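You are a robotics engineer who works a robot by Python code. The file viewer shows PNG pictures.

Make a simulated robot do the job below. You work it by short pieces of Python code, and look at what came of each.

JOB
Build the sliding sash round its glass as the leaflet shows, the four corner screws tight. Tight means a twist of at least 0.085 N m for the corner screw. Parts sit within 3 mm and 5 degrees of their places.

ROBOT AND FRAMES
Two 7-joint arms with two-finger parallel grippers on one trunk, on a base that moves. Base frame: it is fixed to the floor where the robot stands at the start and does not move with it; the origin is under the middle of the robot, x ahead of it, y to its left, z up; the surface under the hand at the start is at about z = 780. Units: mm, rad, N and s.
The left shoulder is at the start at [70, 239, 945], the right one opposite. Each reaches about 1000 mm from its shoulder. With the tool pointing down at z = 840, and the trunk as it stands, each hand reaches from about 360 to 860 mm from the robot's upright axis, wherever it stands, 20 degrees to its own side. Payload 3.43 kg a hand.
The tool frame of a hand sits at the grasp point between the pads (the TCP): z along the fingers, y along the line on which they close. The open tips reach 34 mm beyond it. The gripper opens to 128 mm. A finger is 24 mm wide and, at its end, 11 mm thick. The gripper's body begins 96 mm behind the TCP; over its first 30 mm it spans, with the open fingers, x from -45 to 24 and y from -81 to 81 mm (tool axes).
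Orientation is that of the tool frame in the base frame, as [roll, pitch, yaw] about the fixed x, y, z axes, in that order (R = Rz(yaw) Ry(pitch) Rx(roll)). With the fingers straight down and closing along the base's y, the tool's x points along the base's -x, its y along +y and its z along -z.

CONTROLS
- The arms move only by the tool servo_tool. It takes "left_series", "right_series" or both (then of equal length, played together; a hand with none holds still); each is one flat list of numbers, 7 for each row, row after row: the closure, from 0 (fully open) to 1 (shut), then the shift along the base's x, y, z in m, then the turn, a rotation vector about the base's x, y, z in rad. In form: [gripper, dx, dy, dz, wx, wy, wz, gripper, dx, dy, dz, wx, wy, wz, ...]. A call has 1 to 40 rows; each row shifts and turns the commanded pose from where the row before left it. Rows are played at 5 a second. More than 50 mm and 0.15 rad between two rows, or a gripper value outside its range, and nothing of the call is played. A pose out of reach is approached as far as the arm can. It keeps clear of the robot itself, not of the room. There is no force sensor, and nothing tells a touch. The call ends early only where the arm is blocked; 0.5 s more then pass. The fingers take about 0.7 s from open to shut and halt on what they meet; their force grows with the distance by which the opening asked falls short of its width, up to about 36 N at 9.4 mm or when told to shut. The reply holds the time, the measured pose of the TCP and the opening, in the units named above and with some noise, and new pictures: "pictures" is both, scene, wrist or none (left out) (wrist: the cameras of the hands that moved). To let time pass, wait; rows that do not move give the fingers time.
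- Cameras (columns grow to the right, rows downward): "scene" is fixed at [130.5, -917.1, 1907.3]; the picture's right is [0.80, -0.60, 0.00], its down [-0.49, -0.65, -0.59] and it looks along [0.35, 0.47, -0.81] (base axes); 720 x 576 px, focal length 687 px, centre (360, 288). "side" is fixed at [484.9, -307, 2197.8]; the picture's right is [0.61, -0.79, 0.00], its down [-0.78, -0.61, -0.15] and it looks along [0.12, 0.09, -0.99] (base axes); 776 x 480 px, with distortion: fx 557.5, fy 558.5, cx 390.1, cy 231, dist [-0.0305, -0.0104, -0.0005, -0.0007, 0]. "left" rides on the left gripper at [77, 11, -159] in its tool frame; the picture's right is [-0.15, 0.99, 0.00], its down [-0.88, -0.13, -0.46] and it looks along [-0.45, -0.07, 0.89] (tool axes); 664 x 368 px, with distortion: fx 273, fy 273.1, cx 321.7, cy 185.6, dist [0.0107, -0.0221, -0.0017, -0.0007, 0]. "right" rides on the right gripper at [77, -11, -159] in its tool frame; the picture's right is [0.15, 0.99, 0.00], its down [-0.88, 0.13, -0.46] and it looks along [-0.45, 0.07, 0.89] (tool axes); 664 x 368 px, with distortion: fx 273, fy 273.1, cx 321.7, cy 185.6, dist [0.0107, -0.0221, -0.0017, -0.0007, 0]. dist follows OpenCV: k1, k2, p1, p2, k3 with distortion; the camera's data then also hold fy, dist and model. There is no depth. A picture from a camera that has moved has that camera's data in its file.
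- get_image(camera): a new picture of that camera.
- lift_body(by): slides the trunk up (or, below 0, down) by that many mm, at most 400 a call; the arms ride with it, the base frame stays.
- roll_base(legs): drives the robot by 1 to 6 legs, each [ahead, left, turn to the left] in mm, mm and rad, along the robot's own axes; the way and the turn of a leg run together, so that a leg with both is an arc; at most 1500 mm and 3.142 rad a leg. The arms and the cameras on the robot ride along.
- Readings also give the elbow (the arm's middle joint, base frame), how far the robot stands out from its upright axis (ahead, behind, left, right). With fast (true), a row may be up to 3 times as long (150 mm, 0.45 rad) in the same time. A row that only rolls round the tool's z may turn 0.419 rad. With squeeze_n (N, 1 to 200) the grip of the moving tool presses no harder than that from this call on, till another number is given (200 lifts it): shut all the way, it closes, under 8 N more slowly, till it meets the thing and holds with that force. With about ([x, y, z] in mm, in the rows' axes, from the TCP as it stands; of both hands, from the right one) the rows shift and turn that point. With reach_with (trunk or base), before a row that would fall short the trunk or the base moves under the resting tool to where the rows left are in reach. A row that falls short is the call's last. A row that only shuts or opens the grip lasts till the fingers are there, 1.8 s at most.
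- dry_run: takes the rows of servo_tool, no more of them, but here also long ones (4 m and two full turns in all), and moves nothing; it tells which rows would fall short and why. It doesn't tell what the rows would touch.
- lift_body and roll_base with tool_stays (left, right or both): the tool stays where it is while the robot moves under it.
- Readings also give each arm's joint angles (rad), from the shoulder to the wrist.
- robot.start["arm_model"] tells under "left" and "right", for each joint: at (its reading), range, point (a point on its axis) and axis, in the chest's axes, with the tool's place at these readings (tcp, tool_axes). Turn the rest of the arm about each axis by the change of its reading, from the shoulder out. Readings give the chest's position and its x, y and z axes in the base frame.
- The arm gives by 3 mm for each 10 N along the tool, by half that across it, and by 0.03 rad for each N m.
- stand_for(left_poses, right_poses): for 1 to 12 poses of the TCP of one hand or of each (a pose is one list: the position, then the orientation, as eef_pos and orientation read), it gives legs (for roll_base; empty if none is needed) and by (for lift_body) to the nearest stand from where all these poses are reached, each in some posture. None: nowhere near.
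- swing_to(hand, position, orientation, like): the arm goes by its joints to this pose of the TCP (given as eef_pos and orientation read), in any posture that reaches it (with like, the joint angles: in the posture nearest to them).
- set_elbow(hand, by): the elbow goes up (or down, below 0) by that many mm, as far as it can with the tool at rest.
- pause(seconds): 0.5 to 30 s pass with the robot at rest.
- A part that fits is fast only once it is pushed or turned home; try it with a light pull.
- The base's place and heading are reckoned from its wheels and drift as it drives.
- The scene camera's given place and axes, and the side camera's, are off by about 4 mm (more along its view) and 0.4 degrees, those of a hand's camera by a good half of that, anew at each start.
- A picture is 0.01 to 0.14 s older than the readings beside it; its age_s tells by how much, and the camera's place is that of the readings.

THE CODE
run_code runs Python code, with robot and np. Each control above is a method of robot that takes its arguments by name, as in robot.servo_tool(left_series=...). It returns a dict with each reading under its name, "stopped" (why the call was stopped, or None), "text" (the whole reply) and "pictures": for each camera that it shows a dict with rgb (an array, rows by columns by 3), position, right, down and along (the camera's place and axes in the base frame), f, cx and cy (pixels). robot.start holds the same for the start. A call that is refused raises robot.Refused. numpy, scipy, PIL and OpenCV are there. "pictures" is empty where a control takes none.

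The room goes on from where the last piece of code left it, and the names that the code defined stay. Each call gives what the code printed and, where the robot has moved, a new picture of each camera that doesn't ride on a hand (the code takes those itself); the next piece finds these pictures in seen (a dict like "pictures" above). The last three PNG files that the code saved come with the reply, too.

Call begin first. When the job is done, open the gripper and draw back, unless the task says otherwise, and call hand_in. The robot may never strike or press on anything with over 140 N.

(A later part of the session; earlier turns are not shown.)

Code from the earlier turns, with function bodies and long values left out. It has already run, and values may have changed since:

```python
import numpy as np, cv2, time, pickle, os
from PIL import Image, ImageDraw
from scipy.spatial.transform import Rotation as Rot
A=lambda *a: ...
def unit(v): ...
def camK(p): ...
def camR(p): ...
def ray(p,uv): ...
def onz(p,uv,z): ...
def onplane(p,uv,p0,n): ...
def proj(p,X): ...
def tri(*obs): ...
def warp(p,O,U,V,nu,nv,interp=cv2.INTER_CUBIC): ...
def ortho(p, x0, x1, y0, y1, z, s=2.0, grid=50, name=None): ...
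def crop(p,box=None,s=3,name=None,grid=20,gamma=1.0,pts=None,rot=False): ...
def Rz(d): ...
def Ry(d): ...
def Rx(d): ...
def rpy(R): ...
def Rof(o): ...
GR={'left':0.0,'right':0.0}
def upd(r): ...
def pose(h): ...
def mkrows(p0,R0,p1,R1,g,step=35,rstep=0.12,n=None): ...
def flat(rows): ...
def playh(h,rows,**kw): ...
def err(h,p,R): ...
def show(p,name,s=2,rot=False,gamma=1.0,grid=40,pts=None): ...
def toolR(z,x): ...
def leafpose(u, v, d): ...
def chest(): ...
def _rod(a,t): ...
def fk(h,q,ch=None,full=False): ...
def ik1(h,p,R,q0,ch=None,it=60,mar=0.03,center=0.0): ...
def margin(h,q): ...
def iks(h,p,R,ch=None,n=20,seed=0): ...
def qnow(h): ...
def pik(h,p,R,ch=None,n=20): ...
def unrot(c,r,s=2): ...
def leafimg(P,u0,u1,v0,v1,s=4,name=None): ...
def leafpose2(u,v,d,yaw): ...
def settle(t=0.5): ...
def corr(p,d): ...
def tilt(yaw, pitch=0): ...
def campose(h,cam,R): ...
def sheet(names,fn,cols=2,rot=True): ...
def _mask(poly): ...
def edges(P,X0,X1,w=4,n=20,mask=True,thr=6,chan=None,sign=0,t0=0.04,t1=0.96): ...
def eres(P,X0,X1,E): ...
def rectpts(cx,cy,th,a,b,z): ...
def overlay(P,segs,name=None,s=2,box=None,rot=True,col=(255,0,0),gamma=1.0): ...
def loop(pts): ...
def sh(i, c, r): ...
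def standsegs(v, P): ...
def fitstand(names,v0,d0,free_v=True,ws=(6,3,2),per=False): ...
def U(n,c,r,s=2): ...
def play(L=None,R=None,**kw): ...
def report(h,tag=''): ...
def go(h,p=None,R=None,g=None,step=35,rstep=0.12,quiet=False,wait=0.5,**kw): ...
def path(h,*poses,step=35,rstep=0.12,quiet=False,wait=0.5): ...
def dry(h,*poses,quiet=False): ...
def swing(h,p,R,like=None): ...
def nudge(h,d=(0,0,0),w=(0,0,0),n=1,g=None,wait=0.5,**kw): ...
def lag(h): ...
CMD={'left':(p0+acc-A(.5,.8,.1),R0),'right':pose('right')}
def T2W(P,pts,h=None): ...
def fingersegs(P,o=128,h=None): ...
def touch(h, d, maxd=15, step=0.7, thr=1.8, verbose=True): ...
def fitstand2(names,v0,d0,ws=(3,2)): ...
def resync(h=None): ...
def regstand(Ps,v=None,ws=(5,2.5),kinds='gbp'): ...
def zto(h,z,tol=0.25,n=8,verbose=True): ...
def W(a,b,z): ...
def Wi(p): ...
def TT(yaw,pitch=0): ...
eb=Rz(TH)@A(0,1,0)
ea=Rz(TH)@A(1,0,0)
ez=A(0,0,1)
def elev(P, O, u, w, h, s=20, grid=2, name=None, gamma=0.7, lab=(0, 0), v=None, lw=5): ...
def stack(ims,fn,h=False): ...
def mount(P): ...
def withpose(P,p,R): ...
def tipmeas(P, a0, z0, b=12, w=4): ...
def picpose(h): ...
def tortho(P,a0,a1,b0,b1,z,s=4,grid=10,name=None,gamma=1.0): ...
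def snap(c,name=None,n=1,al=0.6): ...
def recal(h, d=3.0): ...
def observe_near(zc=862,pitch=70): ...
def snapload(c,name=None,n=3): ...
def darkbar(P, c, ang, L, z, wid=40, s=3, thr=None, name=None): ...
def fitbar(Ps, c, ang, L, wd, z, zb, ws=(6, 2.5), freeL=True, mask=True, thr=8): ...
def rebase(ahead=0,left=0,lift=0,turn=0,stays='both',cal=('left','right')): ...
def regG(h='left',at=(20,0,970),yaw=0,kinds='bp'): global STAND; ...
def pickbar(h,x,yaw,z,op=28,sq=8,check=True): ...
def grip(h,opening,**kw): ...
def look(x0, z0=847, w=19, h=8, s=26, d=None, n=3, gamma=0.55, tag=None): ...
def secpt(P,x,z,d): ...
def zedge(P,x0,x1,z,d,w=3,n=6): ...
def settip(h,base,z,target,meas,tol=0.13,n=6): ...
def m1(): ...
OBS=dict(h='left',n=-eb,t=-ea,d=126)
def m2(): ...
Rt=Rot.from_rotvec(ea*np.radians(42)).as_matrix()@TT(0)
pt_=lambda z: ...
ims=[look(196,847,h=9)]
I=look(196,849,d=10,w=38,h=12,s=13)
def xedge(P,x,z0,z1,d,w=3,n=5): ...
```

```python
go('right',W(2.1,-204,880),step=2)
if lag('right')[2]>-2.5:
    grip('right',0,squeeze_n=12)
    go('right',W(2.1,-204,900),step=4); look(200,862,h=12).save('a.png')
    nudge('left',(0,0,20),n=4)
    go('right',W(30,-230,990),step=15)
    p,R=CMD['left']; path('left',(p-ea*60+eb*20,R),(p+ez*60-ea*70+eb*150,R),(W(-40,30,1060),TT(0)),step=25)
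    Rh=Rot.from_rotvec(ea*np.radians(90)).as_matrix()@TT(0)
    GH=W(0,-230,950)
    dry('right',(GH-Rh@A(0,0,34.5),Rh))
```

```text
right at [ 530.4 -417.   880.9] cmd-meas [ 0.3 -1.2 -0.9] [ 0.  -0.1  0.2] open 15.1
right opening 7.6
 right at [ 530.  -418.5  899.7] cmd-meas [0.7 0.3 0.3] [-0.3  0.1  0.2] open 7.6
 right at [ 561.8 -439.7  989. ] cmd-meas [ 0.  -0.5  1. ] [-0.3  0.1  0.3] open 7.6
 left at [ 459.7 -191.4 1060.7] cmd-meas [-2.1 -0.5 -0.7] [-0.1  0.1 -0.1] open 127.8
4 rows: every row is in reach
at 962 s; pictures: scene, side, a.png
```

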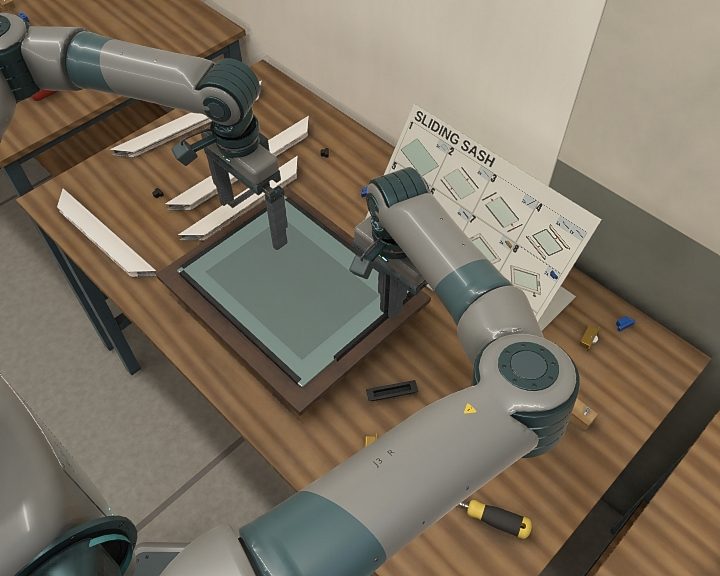

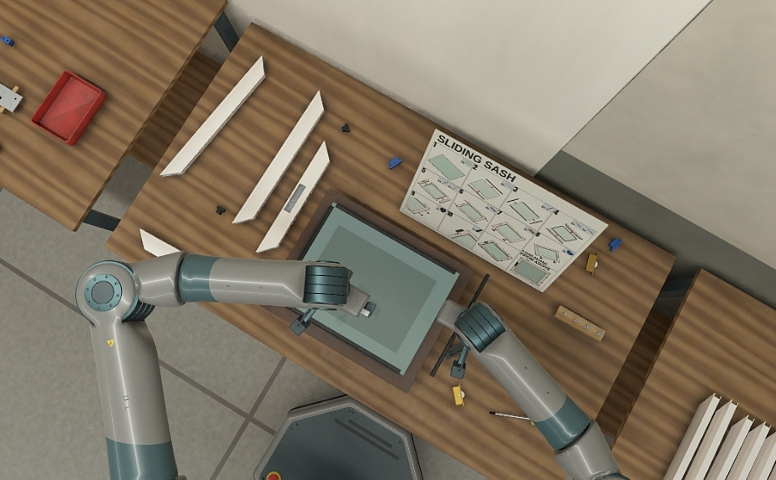

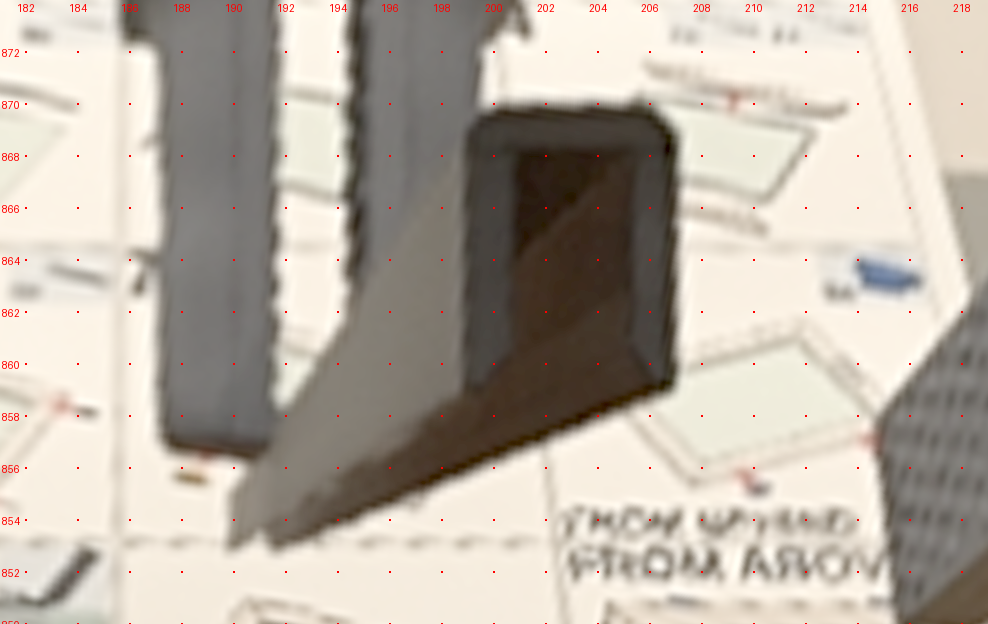

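```python
import inspect
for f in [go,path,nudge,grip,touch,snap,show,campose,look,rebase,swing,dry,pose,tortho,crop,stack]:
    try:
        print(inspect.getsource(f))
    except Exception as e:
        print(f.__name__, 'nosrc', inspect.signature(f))
print({h:(Wi(CMD[h][0]).round(1)) for h in CMD})
print(GR)
P=snap('scene','s'); show(P,'s.png',rot=False)
```

```text
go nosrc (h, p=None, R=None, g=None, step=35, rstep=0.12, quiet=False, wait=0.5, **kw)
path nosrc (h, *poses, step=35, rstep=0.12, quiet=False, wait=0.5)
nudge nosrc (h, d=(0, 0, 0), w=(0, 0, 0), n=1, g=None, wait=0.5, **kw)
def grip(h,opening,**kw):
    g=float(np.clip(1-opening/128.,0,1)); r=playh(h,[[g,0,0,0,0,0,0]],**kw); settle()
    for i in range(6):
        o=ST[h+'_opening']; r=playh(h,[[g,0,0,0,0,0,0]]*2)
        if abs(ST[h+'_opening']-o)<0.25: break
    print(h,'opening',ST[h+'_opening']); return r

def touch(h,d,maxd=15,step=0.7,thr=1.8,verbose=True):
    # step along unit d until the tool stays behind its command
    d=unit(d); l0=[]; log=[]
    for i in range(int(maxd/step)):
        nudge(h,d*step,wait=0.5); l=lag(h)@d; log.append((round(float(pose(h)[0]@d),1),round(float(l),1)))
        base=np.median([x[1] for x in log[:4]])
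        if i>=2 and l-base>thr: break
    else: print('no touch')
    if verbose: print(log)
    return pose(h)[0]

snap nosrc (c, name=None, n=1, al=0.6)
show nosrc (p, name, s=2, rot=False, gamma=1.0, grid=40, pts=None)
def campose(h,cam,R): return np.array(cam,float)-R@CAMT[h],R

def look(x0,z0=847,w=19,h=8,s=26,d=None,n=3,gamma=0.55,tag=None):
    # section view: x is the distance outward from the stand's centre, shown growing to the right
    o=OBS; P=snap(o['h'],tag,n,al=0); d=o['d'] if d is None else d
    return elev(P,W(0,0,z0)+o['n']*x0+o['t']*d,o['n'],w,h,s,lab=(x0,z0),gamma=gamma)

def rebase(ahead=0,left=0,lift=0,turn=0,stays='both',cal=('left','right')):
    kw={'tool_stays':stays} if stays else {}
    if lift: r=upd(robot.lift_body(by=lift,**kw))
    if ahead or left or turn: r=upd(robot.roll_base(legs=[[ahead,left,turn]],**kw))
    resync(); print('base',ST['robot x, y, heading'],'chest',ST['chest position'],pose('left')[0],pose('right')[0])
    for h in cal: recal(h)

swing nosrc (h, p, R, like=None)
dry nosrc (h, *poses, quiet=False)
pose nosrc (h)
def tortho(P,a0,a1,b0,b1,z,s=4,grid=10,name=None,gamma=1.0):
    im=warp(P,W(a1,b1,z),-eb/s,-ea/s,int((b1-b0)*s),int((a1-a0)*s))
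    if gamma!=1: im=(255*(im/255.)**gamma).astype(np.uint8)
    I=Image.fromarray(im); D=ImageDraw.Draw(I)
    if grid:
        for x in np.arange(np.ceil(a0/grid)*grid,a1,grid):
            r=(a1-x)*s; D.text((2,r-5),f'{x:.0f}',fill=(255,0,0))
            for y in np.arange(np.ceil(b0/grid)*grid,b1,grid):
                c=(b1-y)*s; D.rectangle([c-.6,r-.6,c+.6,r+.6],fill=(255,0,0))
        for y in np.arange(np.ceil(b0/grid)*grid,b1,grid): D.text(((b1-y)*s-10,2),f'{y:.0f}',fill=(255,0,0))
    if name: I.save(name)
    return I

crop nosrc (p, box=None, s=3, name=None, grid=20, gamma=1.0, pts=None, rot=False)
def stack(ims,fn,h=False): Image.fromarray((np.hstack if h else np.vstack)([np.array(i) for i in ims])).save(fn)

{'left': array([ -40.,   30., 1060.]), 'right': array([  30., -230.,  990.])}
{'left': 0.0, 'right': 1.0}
at 962 s; pictures: s.png
```

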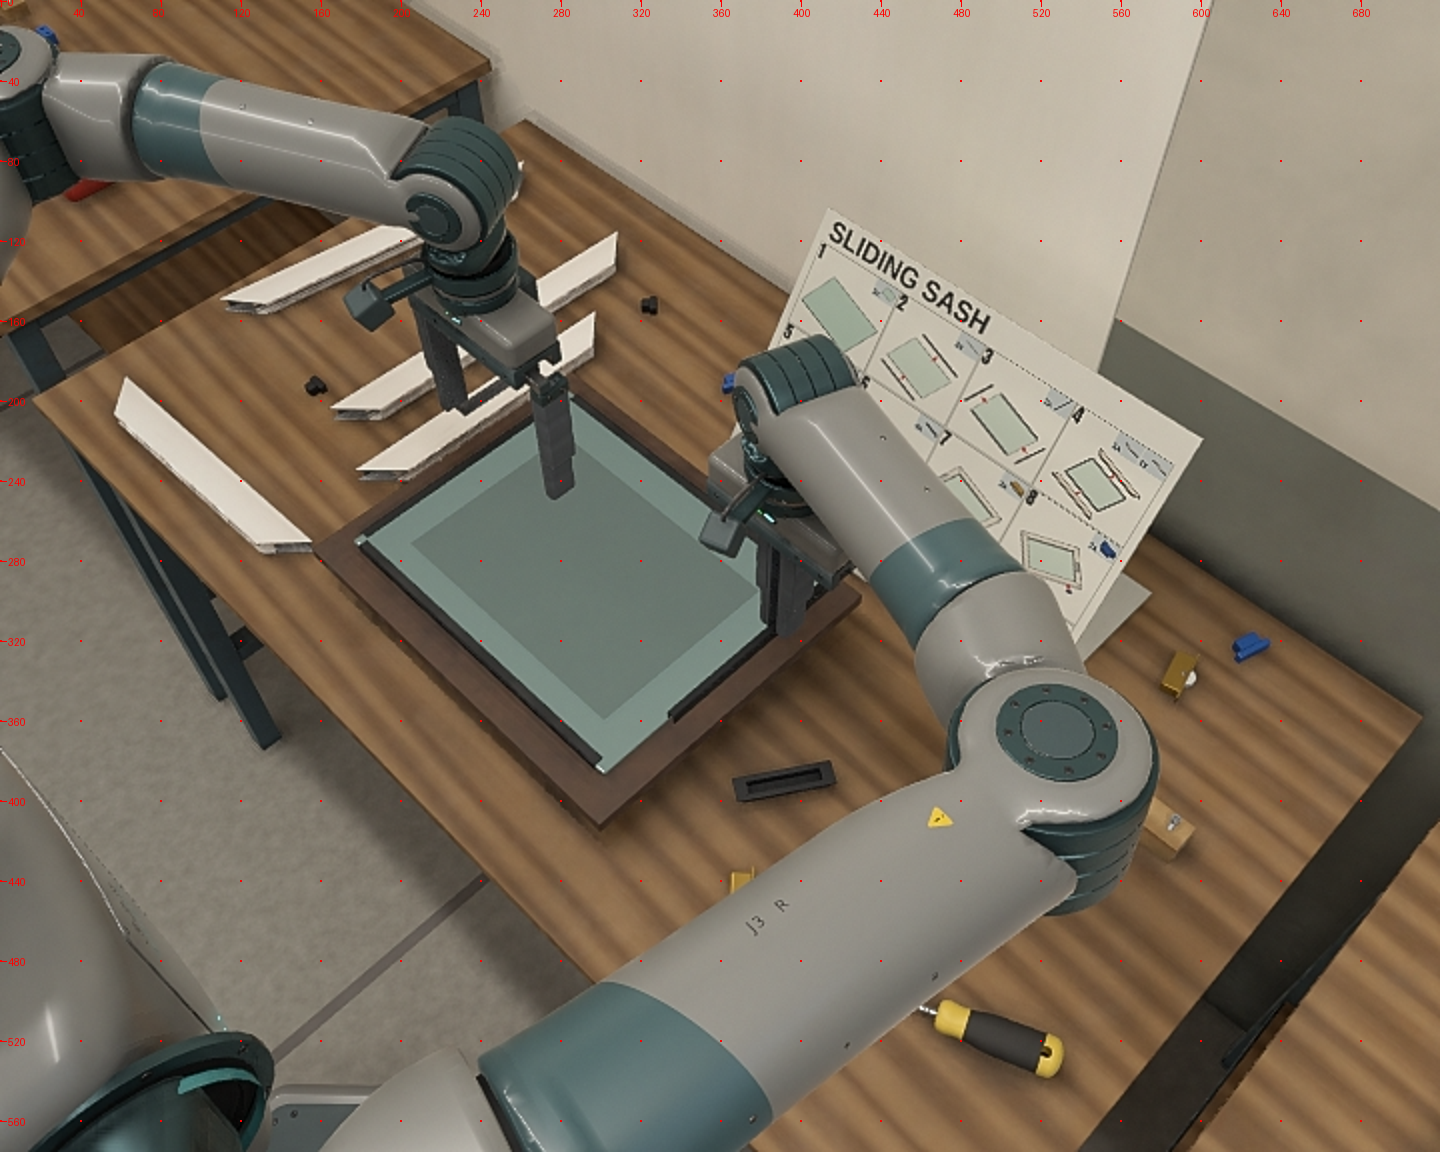

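```python
Rh=Rot.from_rotvec(ea*np.radians(90)).as_matrix()@TT(0)
GH=W(0,-230,950)
pR=GH-Rh@A(0,0,34.5)
print(Wi(pR), dry('right',(pR+ez*40,Rh),(pR,Rh)))
path('right',(pR+ez*40,Rh),(pR,Rh),rstep=0.1)
P=snap('scene','s'); show(P,'s.png')
P=snap('left','l'); show(P,'l.png',rot=True)
```

```text
5 rows: every row is in reach
[   0.  -264.5  950. ] True
 right at [ 534.3 -476.9  949.6] cmd-meas [ 2.4 -1.5  0.4] [-0.  -0.   0.2] open 7.6
at 966 s; pictures: scene, side, s.png, l.png
```

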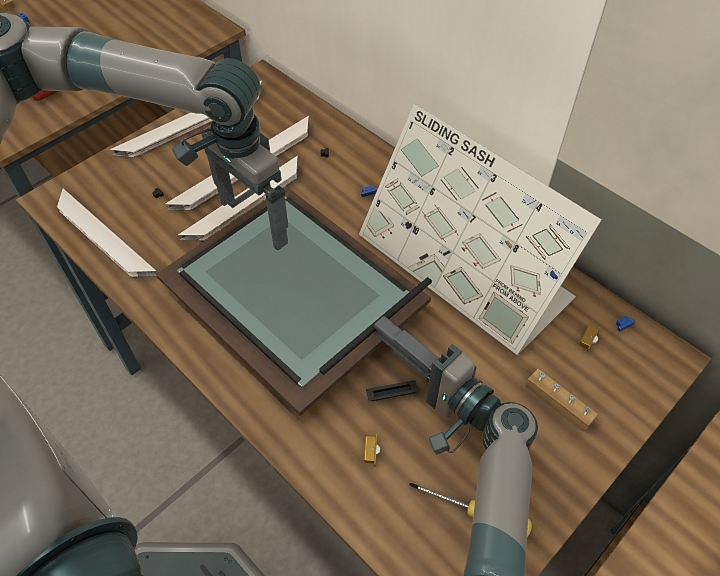

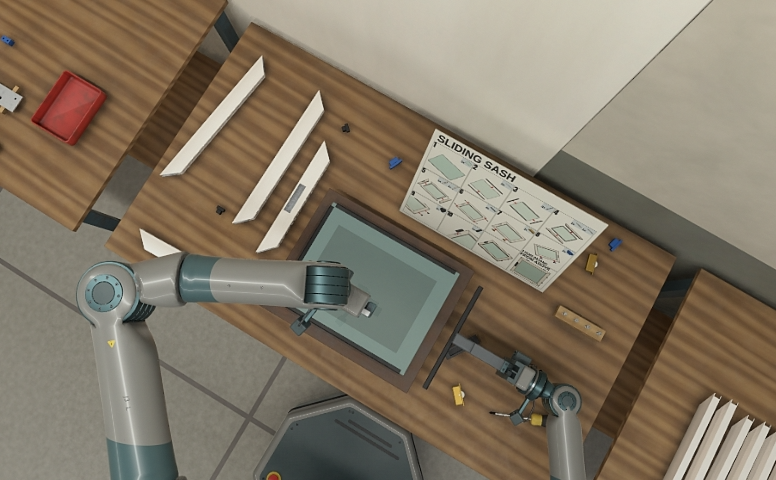

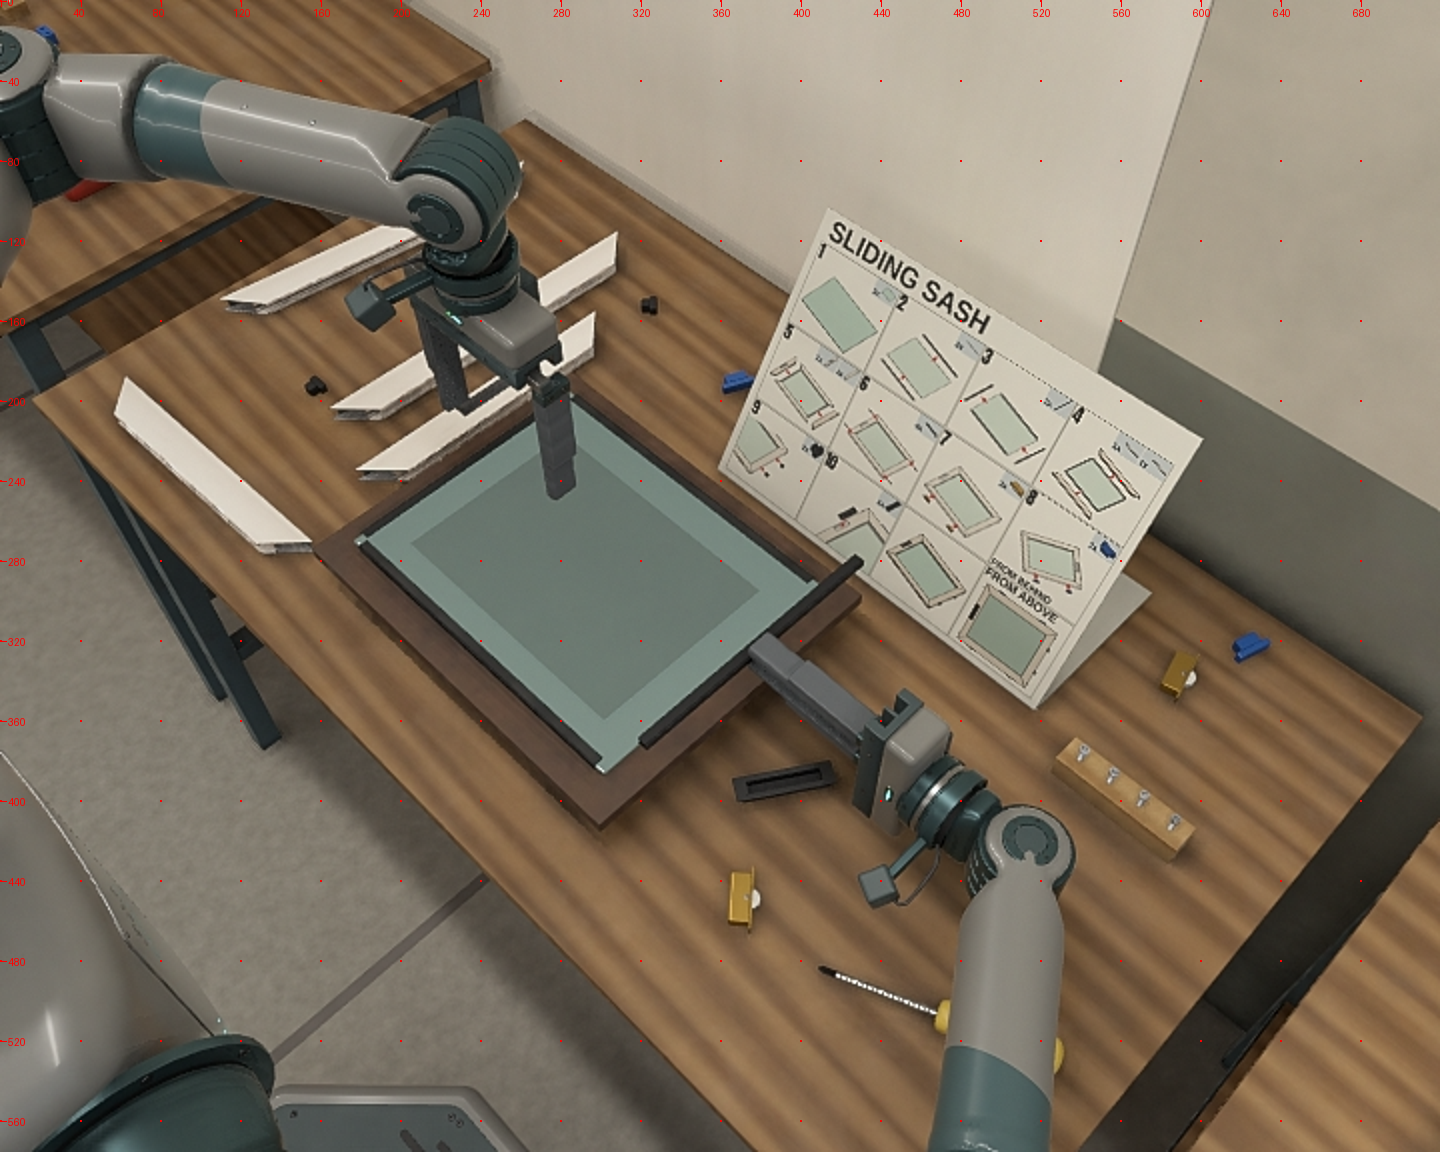

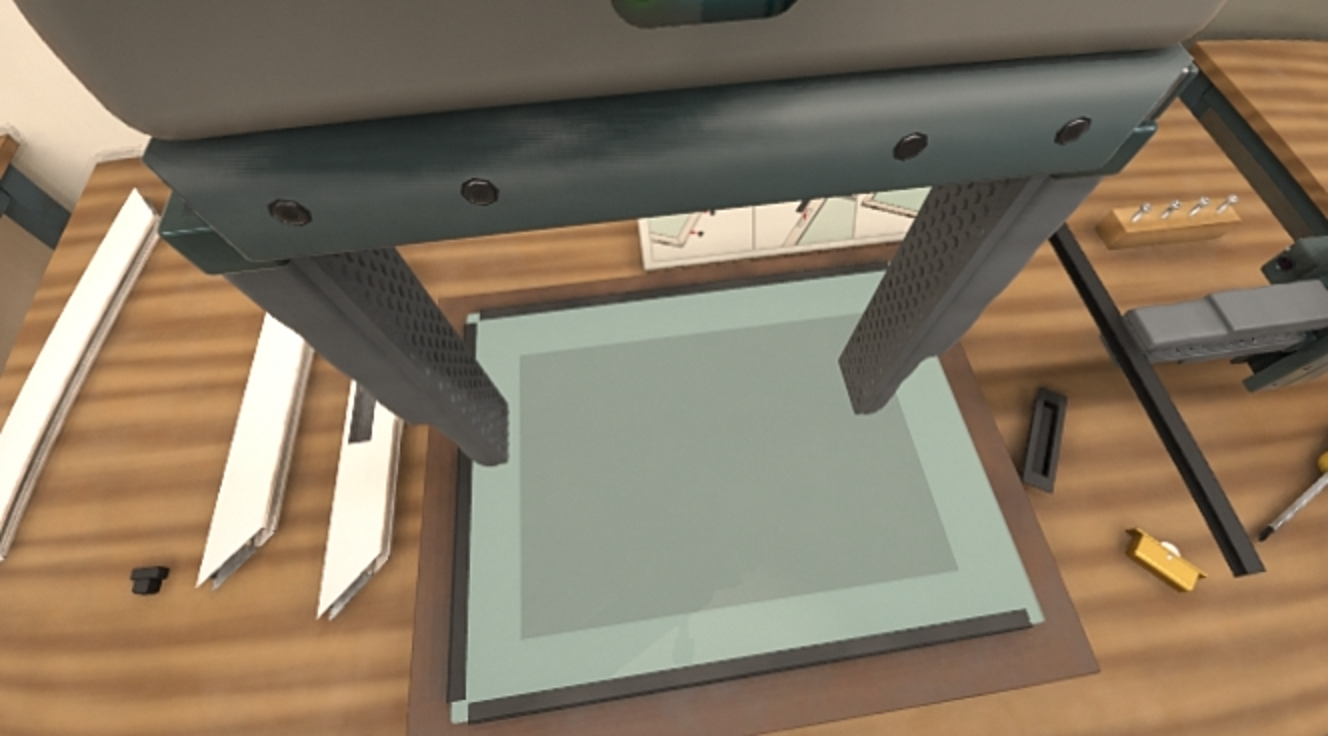

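```python
grip('left',30)
p=W(-36,-229,1015)
print(dry('left',(W(-36,-229,1060),TT(0)),(p,TT(0))))
path('left',(W(-36,-229,1060),TT(0)),(p,TT(0)))
P=snap('left','l',n=2); show(P,'l.png',rot=True)
Q=snap('right','r',n=2); show(Q,'r.png',rot=True)
```

```text
left opening 29.5
4 rows: every row is in reach
True
 left at [ 496.9 -448.7 1016.4] cmd-meas [-0.6  0.6 -1.4] [-0.1 -0.  -0.2] open 29.5
at 972 s; pictures: scene, side, l.png, r.png
```

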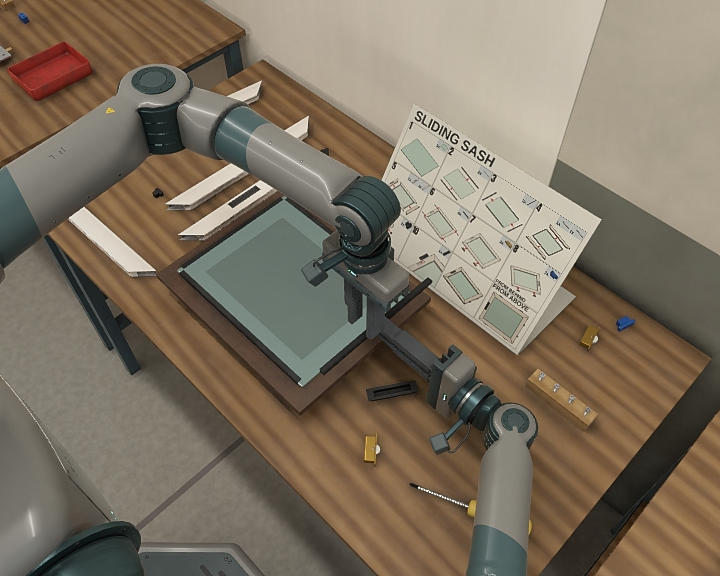

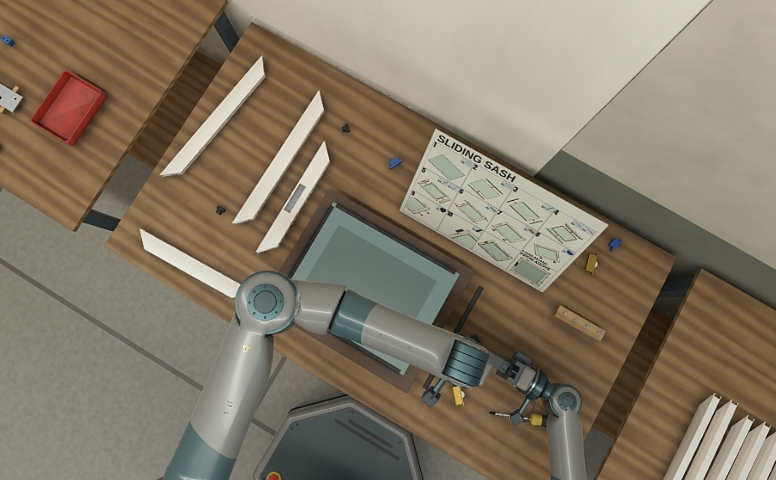

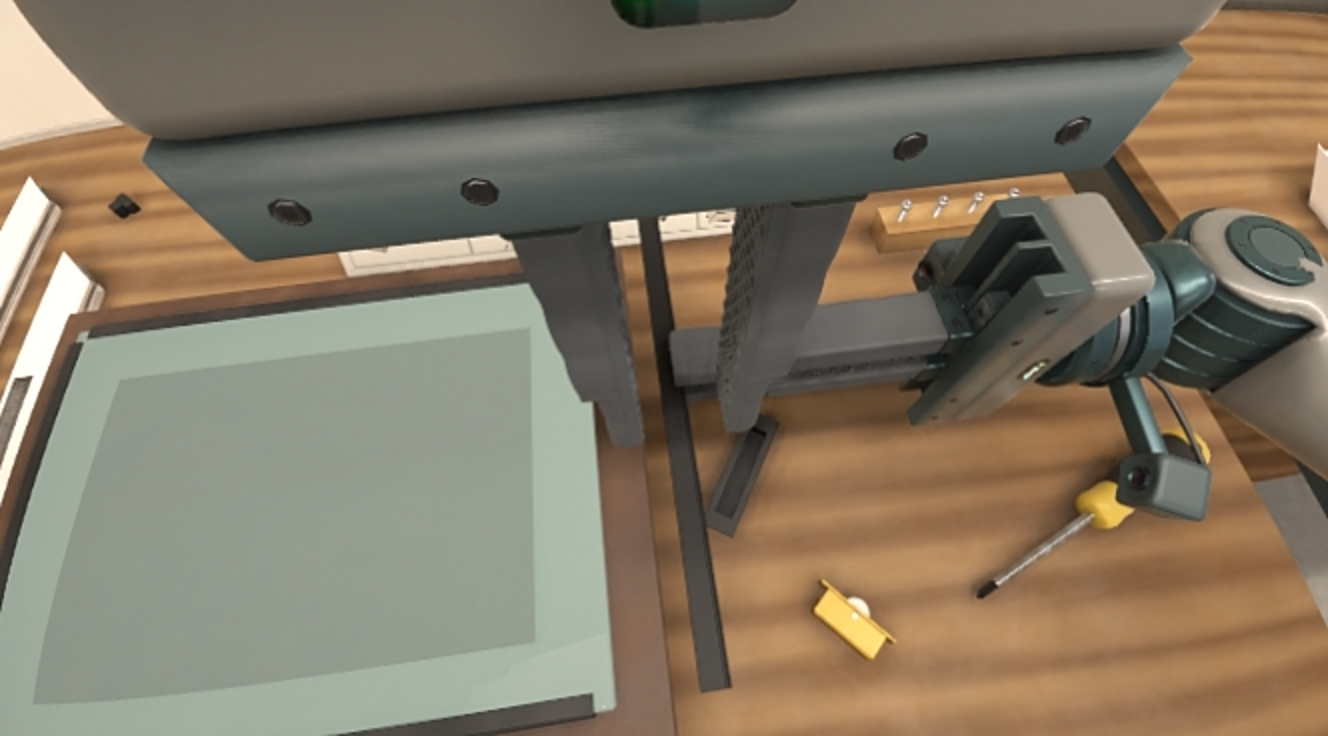

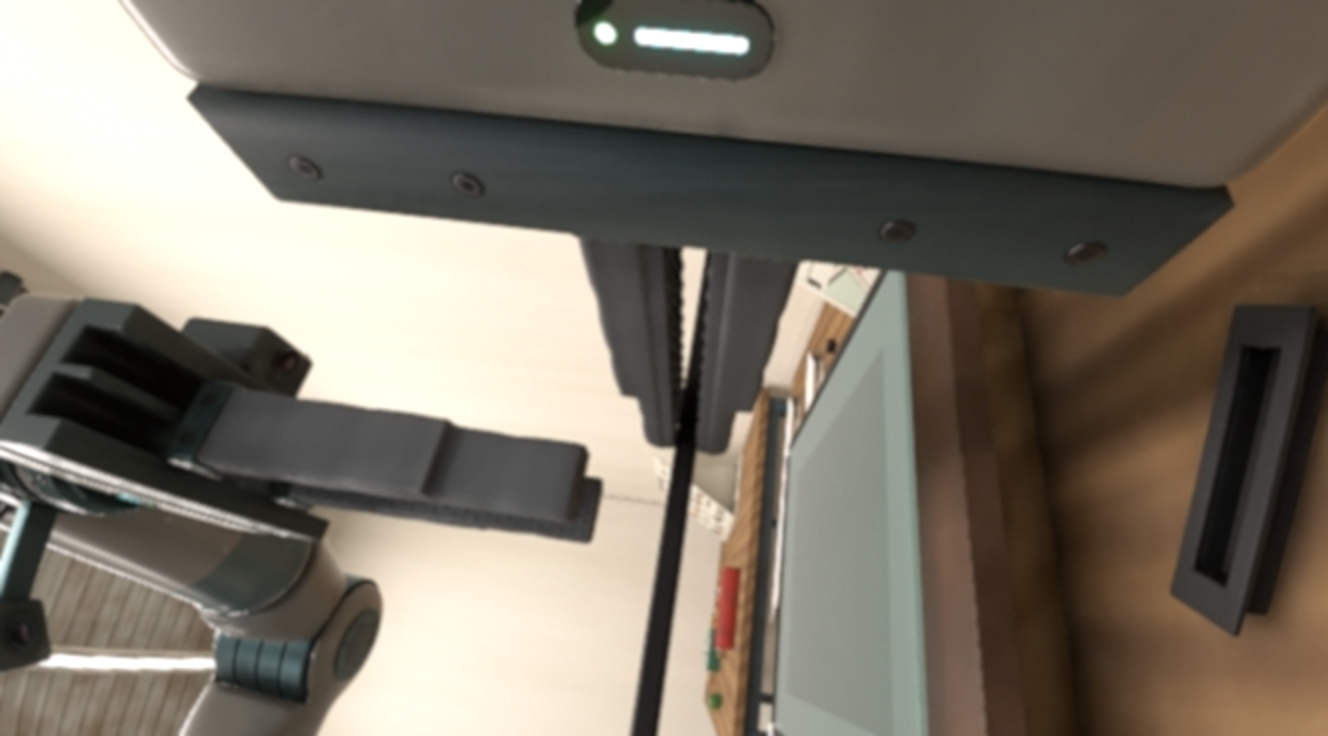

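```python
I1=tortho(P,-140,60,-260,-200,954,s=5,grid=10,gamma=0.7)
I1=I1.rotate(90,expand=True); I1.save('a.png')
# elevation in the plane b=-229 as seen from right camera
I2=elev(Q,W(-50,-229,965),ea,90,35,6,lab=(-50,965),gamma=0.7)
Image.fromarray(np.array(I2)).save('b.png')
print(Wi(P['position']),Wi(Q['position']))
```

```text
[-115.804 -218.616 1174.776] [ -76.061 -427.498  941.015]
at 972 s; pictures: a.png, b.png
```

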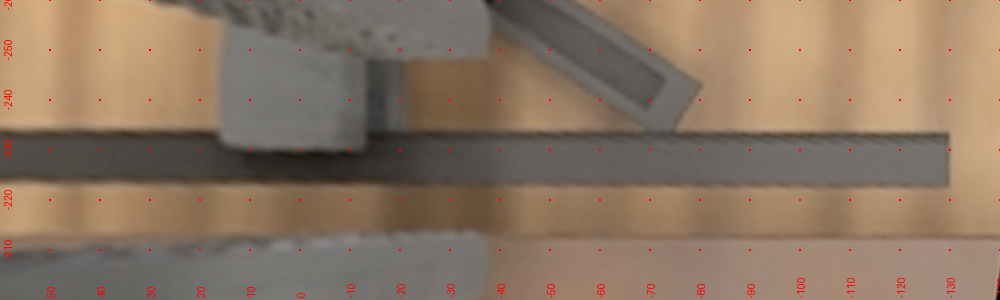

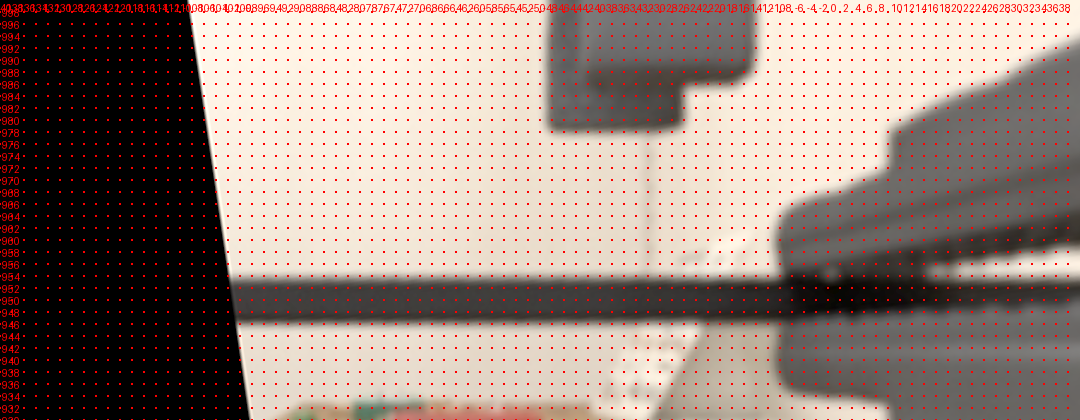

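```python
go('left',W(-36,-228.5,995),TT(0)); go('left',W(-36,-228.5,981.4),TT(0))
grip('left',18)
P=snap('left','l',n=2); Q=snap('right','r',n=2)
I1=tortho(P,-140,60,-260,-200,951,s=5,grid=10,gamma=0.7).rotate(90,expand=True); I1.save('a.png')
I2=elev(Q,W(-35,-228.5,955),ea,40,15,12,lab=(-35,955),gamma=0.7); Image.fromarray(np.array(I2)).save('b.png')
```

```text
left at [ 495.2 -446.6  996.3] cmd-meas [ 1.  -1.  -1.3] [-0.1 -0.  -0.1] open 29.5
 left at [ 495.6 -446.1  982.8] cmd-meas [ 0.6 -1.5 -1.4] [-0.1 -0.  -0.1] open 29.5
left opening 17.5
at 976 s; pictures: scene, side, a.png, b.png
```

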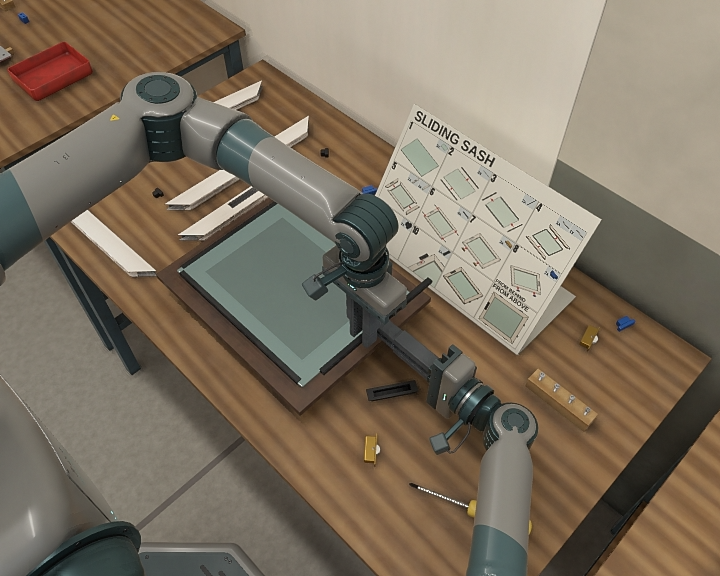

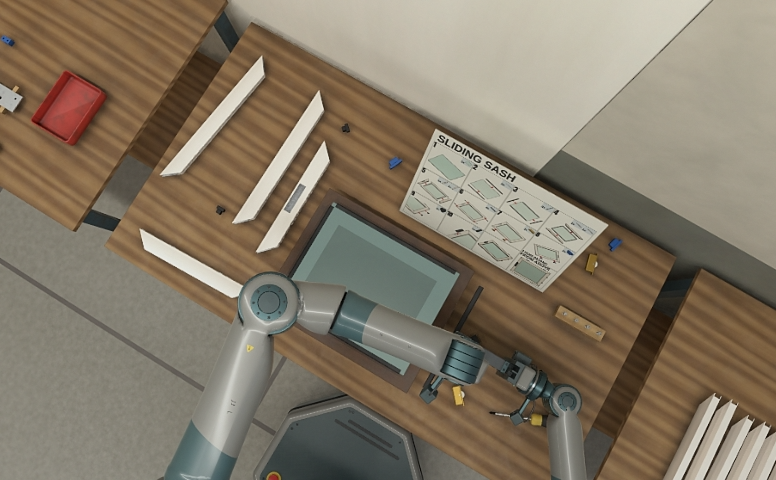

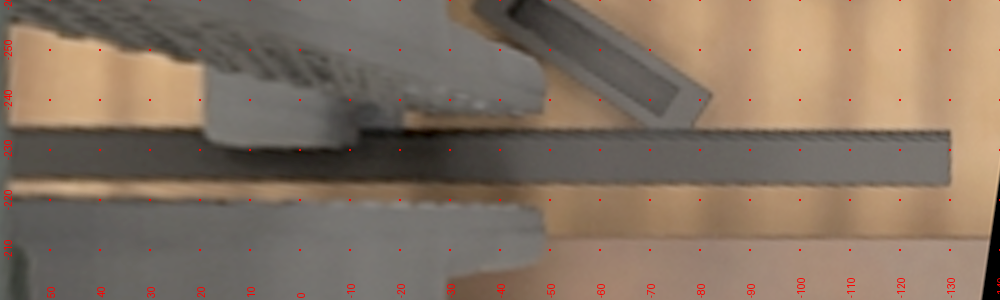

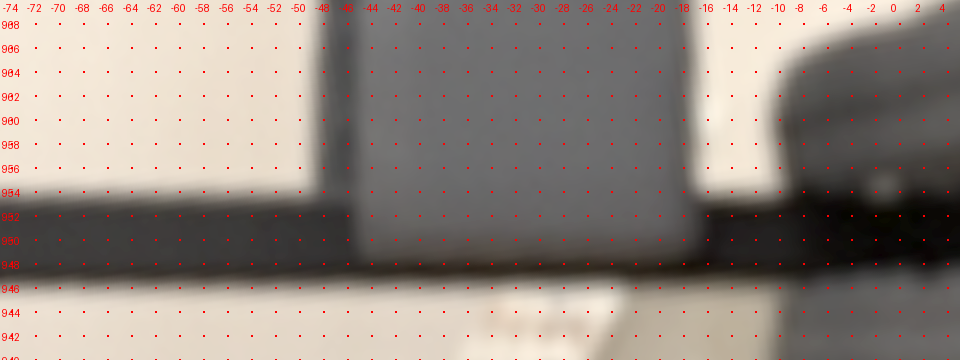

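```python
grip('left',0,squeeze_n=12)
grip('right',24)
go('right',CMD['right'][0]-eb*60,step=15)
P=snap('left','l',n=2); Q=snap('right','r',n=2)
I1=tortho(P,-140,60,-260,-200,951,s=5,grid=10,gamma=0.7).rotate(90,expand=True); I1.save('a.png')
I2=elev(Q,W(-20,-228.5,955),ea,130,15,4,lab=(-35,955),gamma=0.7); Image.fromarray(np.array(I2)).save('b.png')
show(Q,'r.png',rot=True)
```

```text
left opening 10.3
right opening 24.5
 right at [ 542.5 -537.9  951.3] cmd-meas [ 2.3  0.  -1.3] [-0. -0.  0.] open 24.5
at 982 s; pictures: scene, side, a.png, b.png, r.png
```

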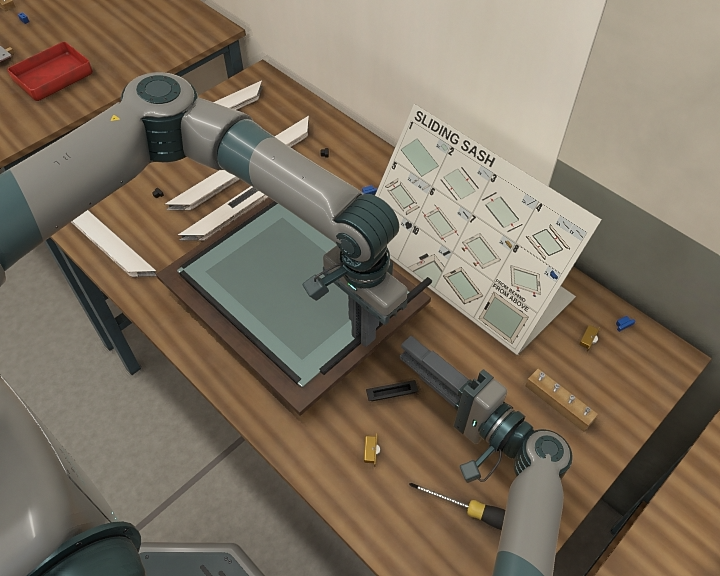

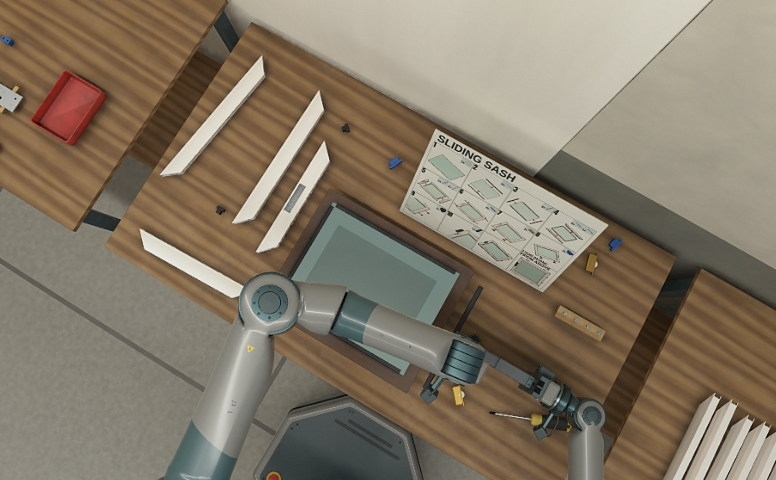

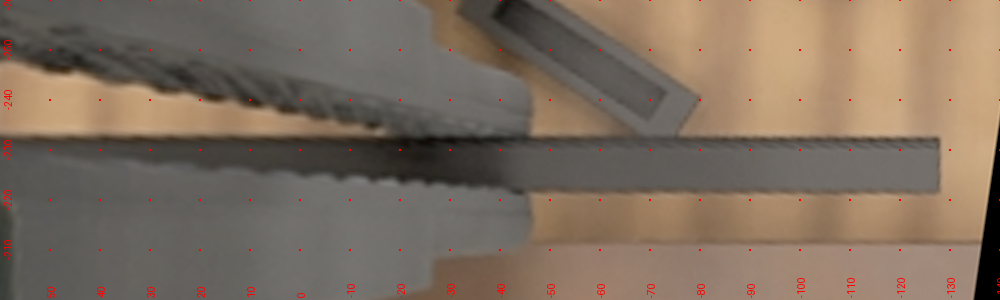

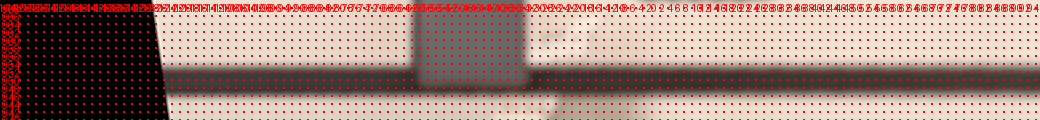

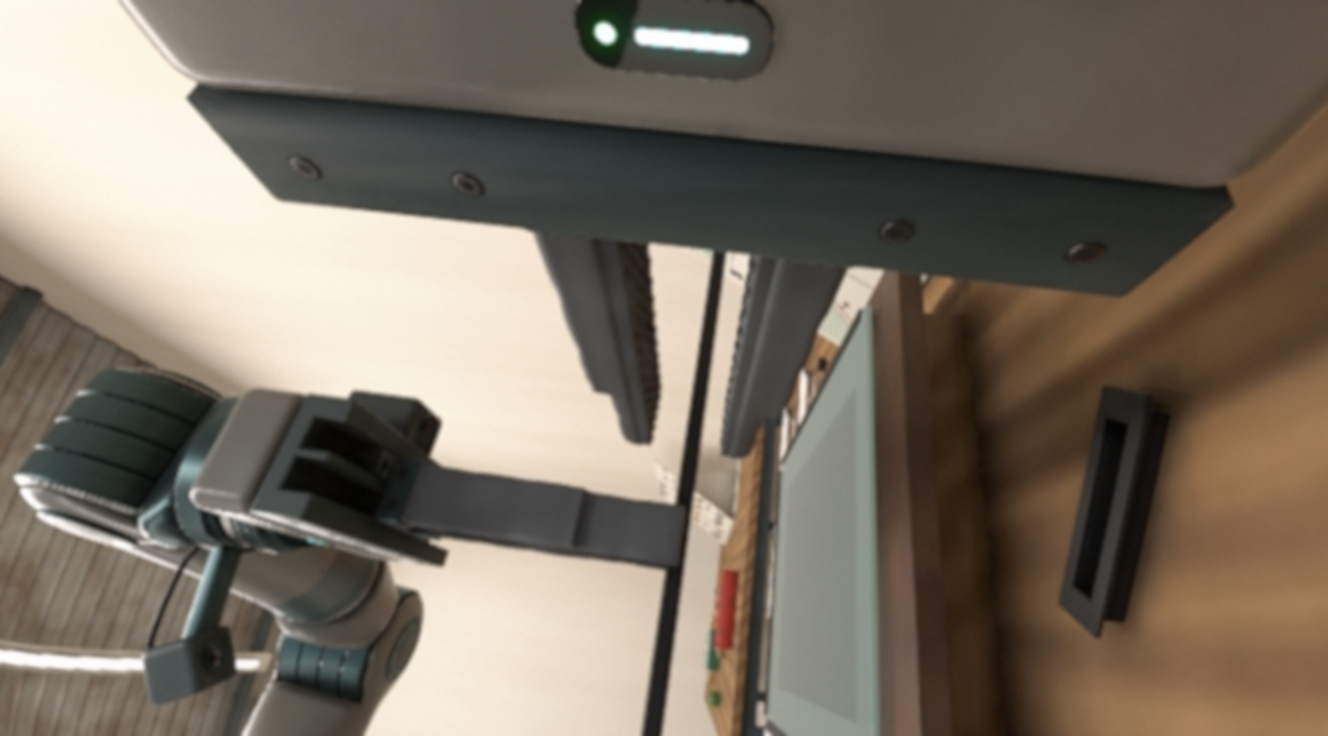

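```python
go('right',W(0,-345,950),step=20,quiet=True)
path('left',(W(-32.5,-201.5,960),TT(0)),(W(-32.5,-201.5,892),TT(0)),step=20)
P=snap('left','l',n=2); Q=snap('right','r',n=2)
I1=tortho(P,-150,20,-225,-165,851,s=6,grid=10,gamma=0.7).rotate(90,expand=True)
I3=tortho(P,-150,20,-225,-165,863,s=6,grid=10,gamma=0.7).rotate(90,expand=True)
stack([I1,I3],'a.png')
show(Q,'r.png',rot=True)
```

```text
left at [ 495.9 -418.3  893.2] cmd-meas [ 0.2 -2.  -1.2] [-0.3 -0.3 -0.1] open 10.3
at 986 s; pictures: scene, side, a.png, r.png
```

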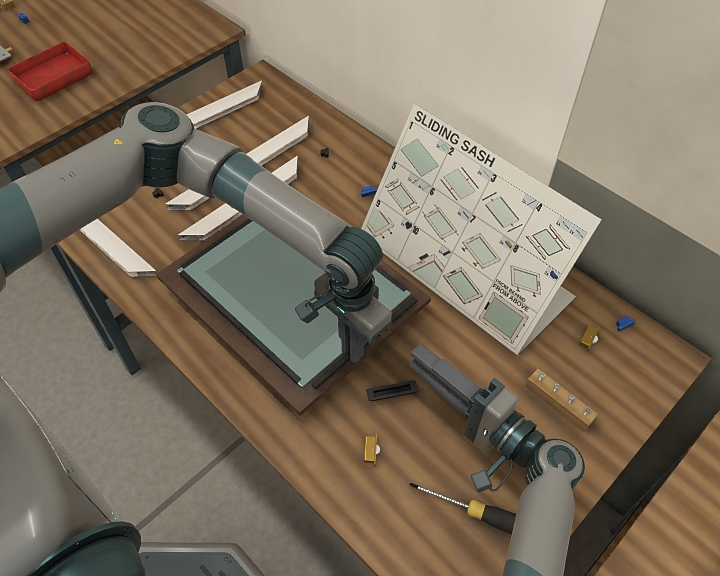

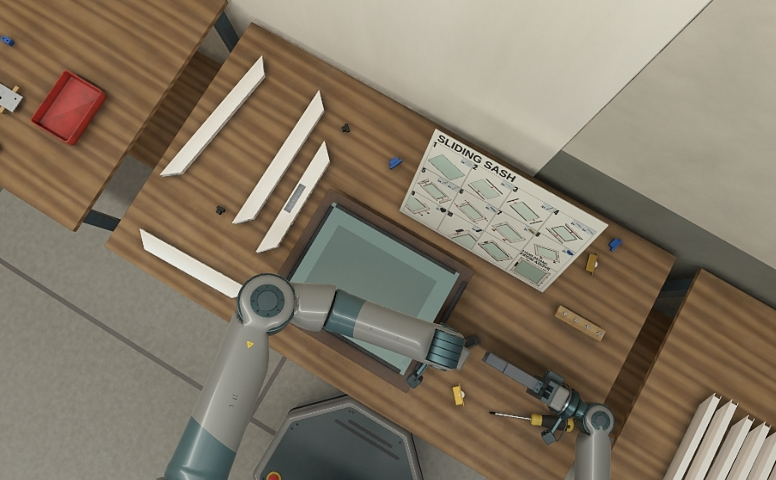

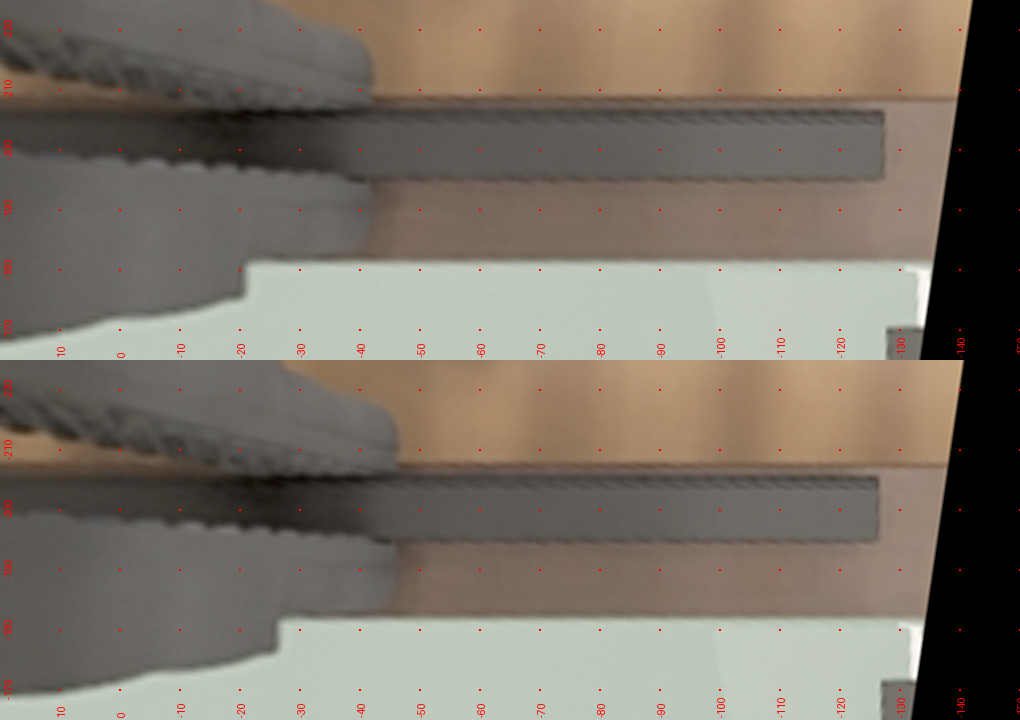

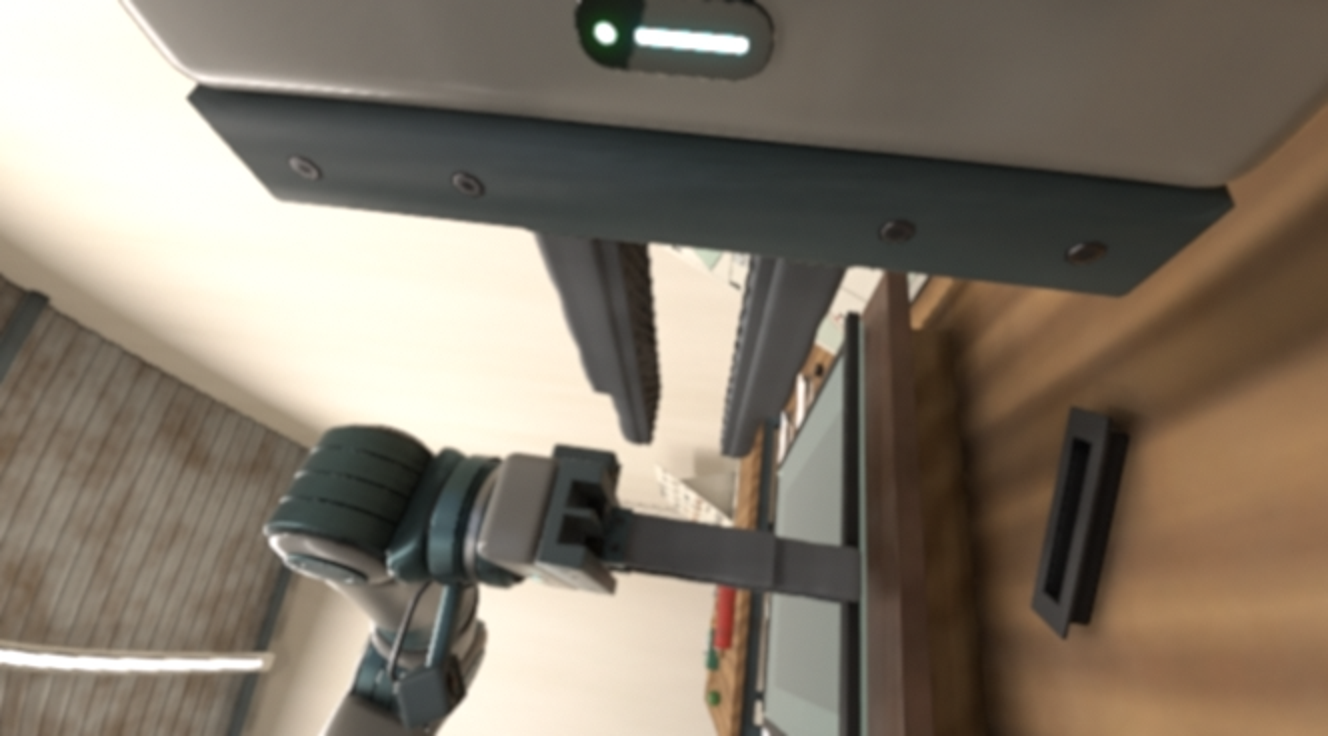

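```python
go('left',W(-32.5,-202.8,884),TT(0),step=8)
go('left',W(-32.5,-202.8,876.6),TT(0),step=3)
print(lag('left'))
Q=snap('right','r',n=2)
I2=elev(Q,W(-20,-207,848),ea,130,12,4,lab=(-20,848),gamma=0.6)
grip('left',13.5)
go('left',W(-32.5,-202.8,905),TT(0),step=6)
P=snap('left','l',n=2)
I1=tortho(P,-150,20,-225,-165,849,s=6,grid=10,gamma=0.7).rotate(90,expand=True); I1.save('a.png')
Q=snap('right','r',n=2)
I3=elev(Q,W(-20,-207,848),ea,130,12,4,lab=(-20,848),gamma=0.6)
stack([I2,I3],'b.png')
```

```text
left at [ 494.8 -420.5  885.9] cmd-meas [ 1.5 -1.1 -1.9] [-0.3 -0.3 -0.1] open 10.3
 left at [ 497.3 -422.4  878.2] cmd-meas [-1.   0.8 -1.6] [-0.3 -0.3 -0.1] open 10.3
[-1.035  0.774 -1.6  ]
left opening 13.1
 left at [ 496.8 -420.3  904.6] cmd-meas [-0.5 -1.3  0.4] [-0.  -0.  -0.2] open 13.1
at 992 s; pictures: scene, side, a.png, b.png
```

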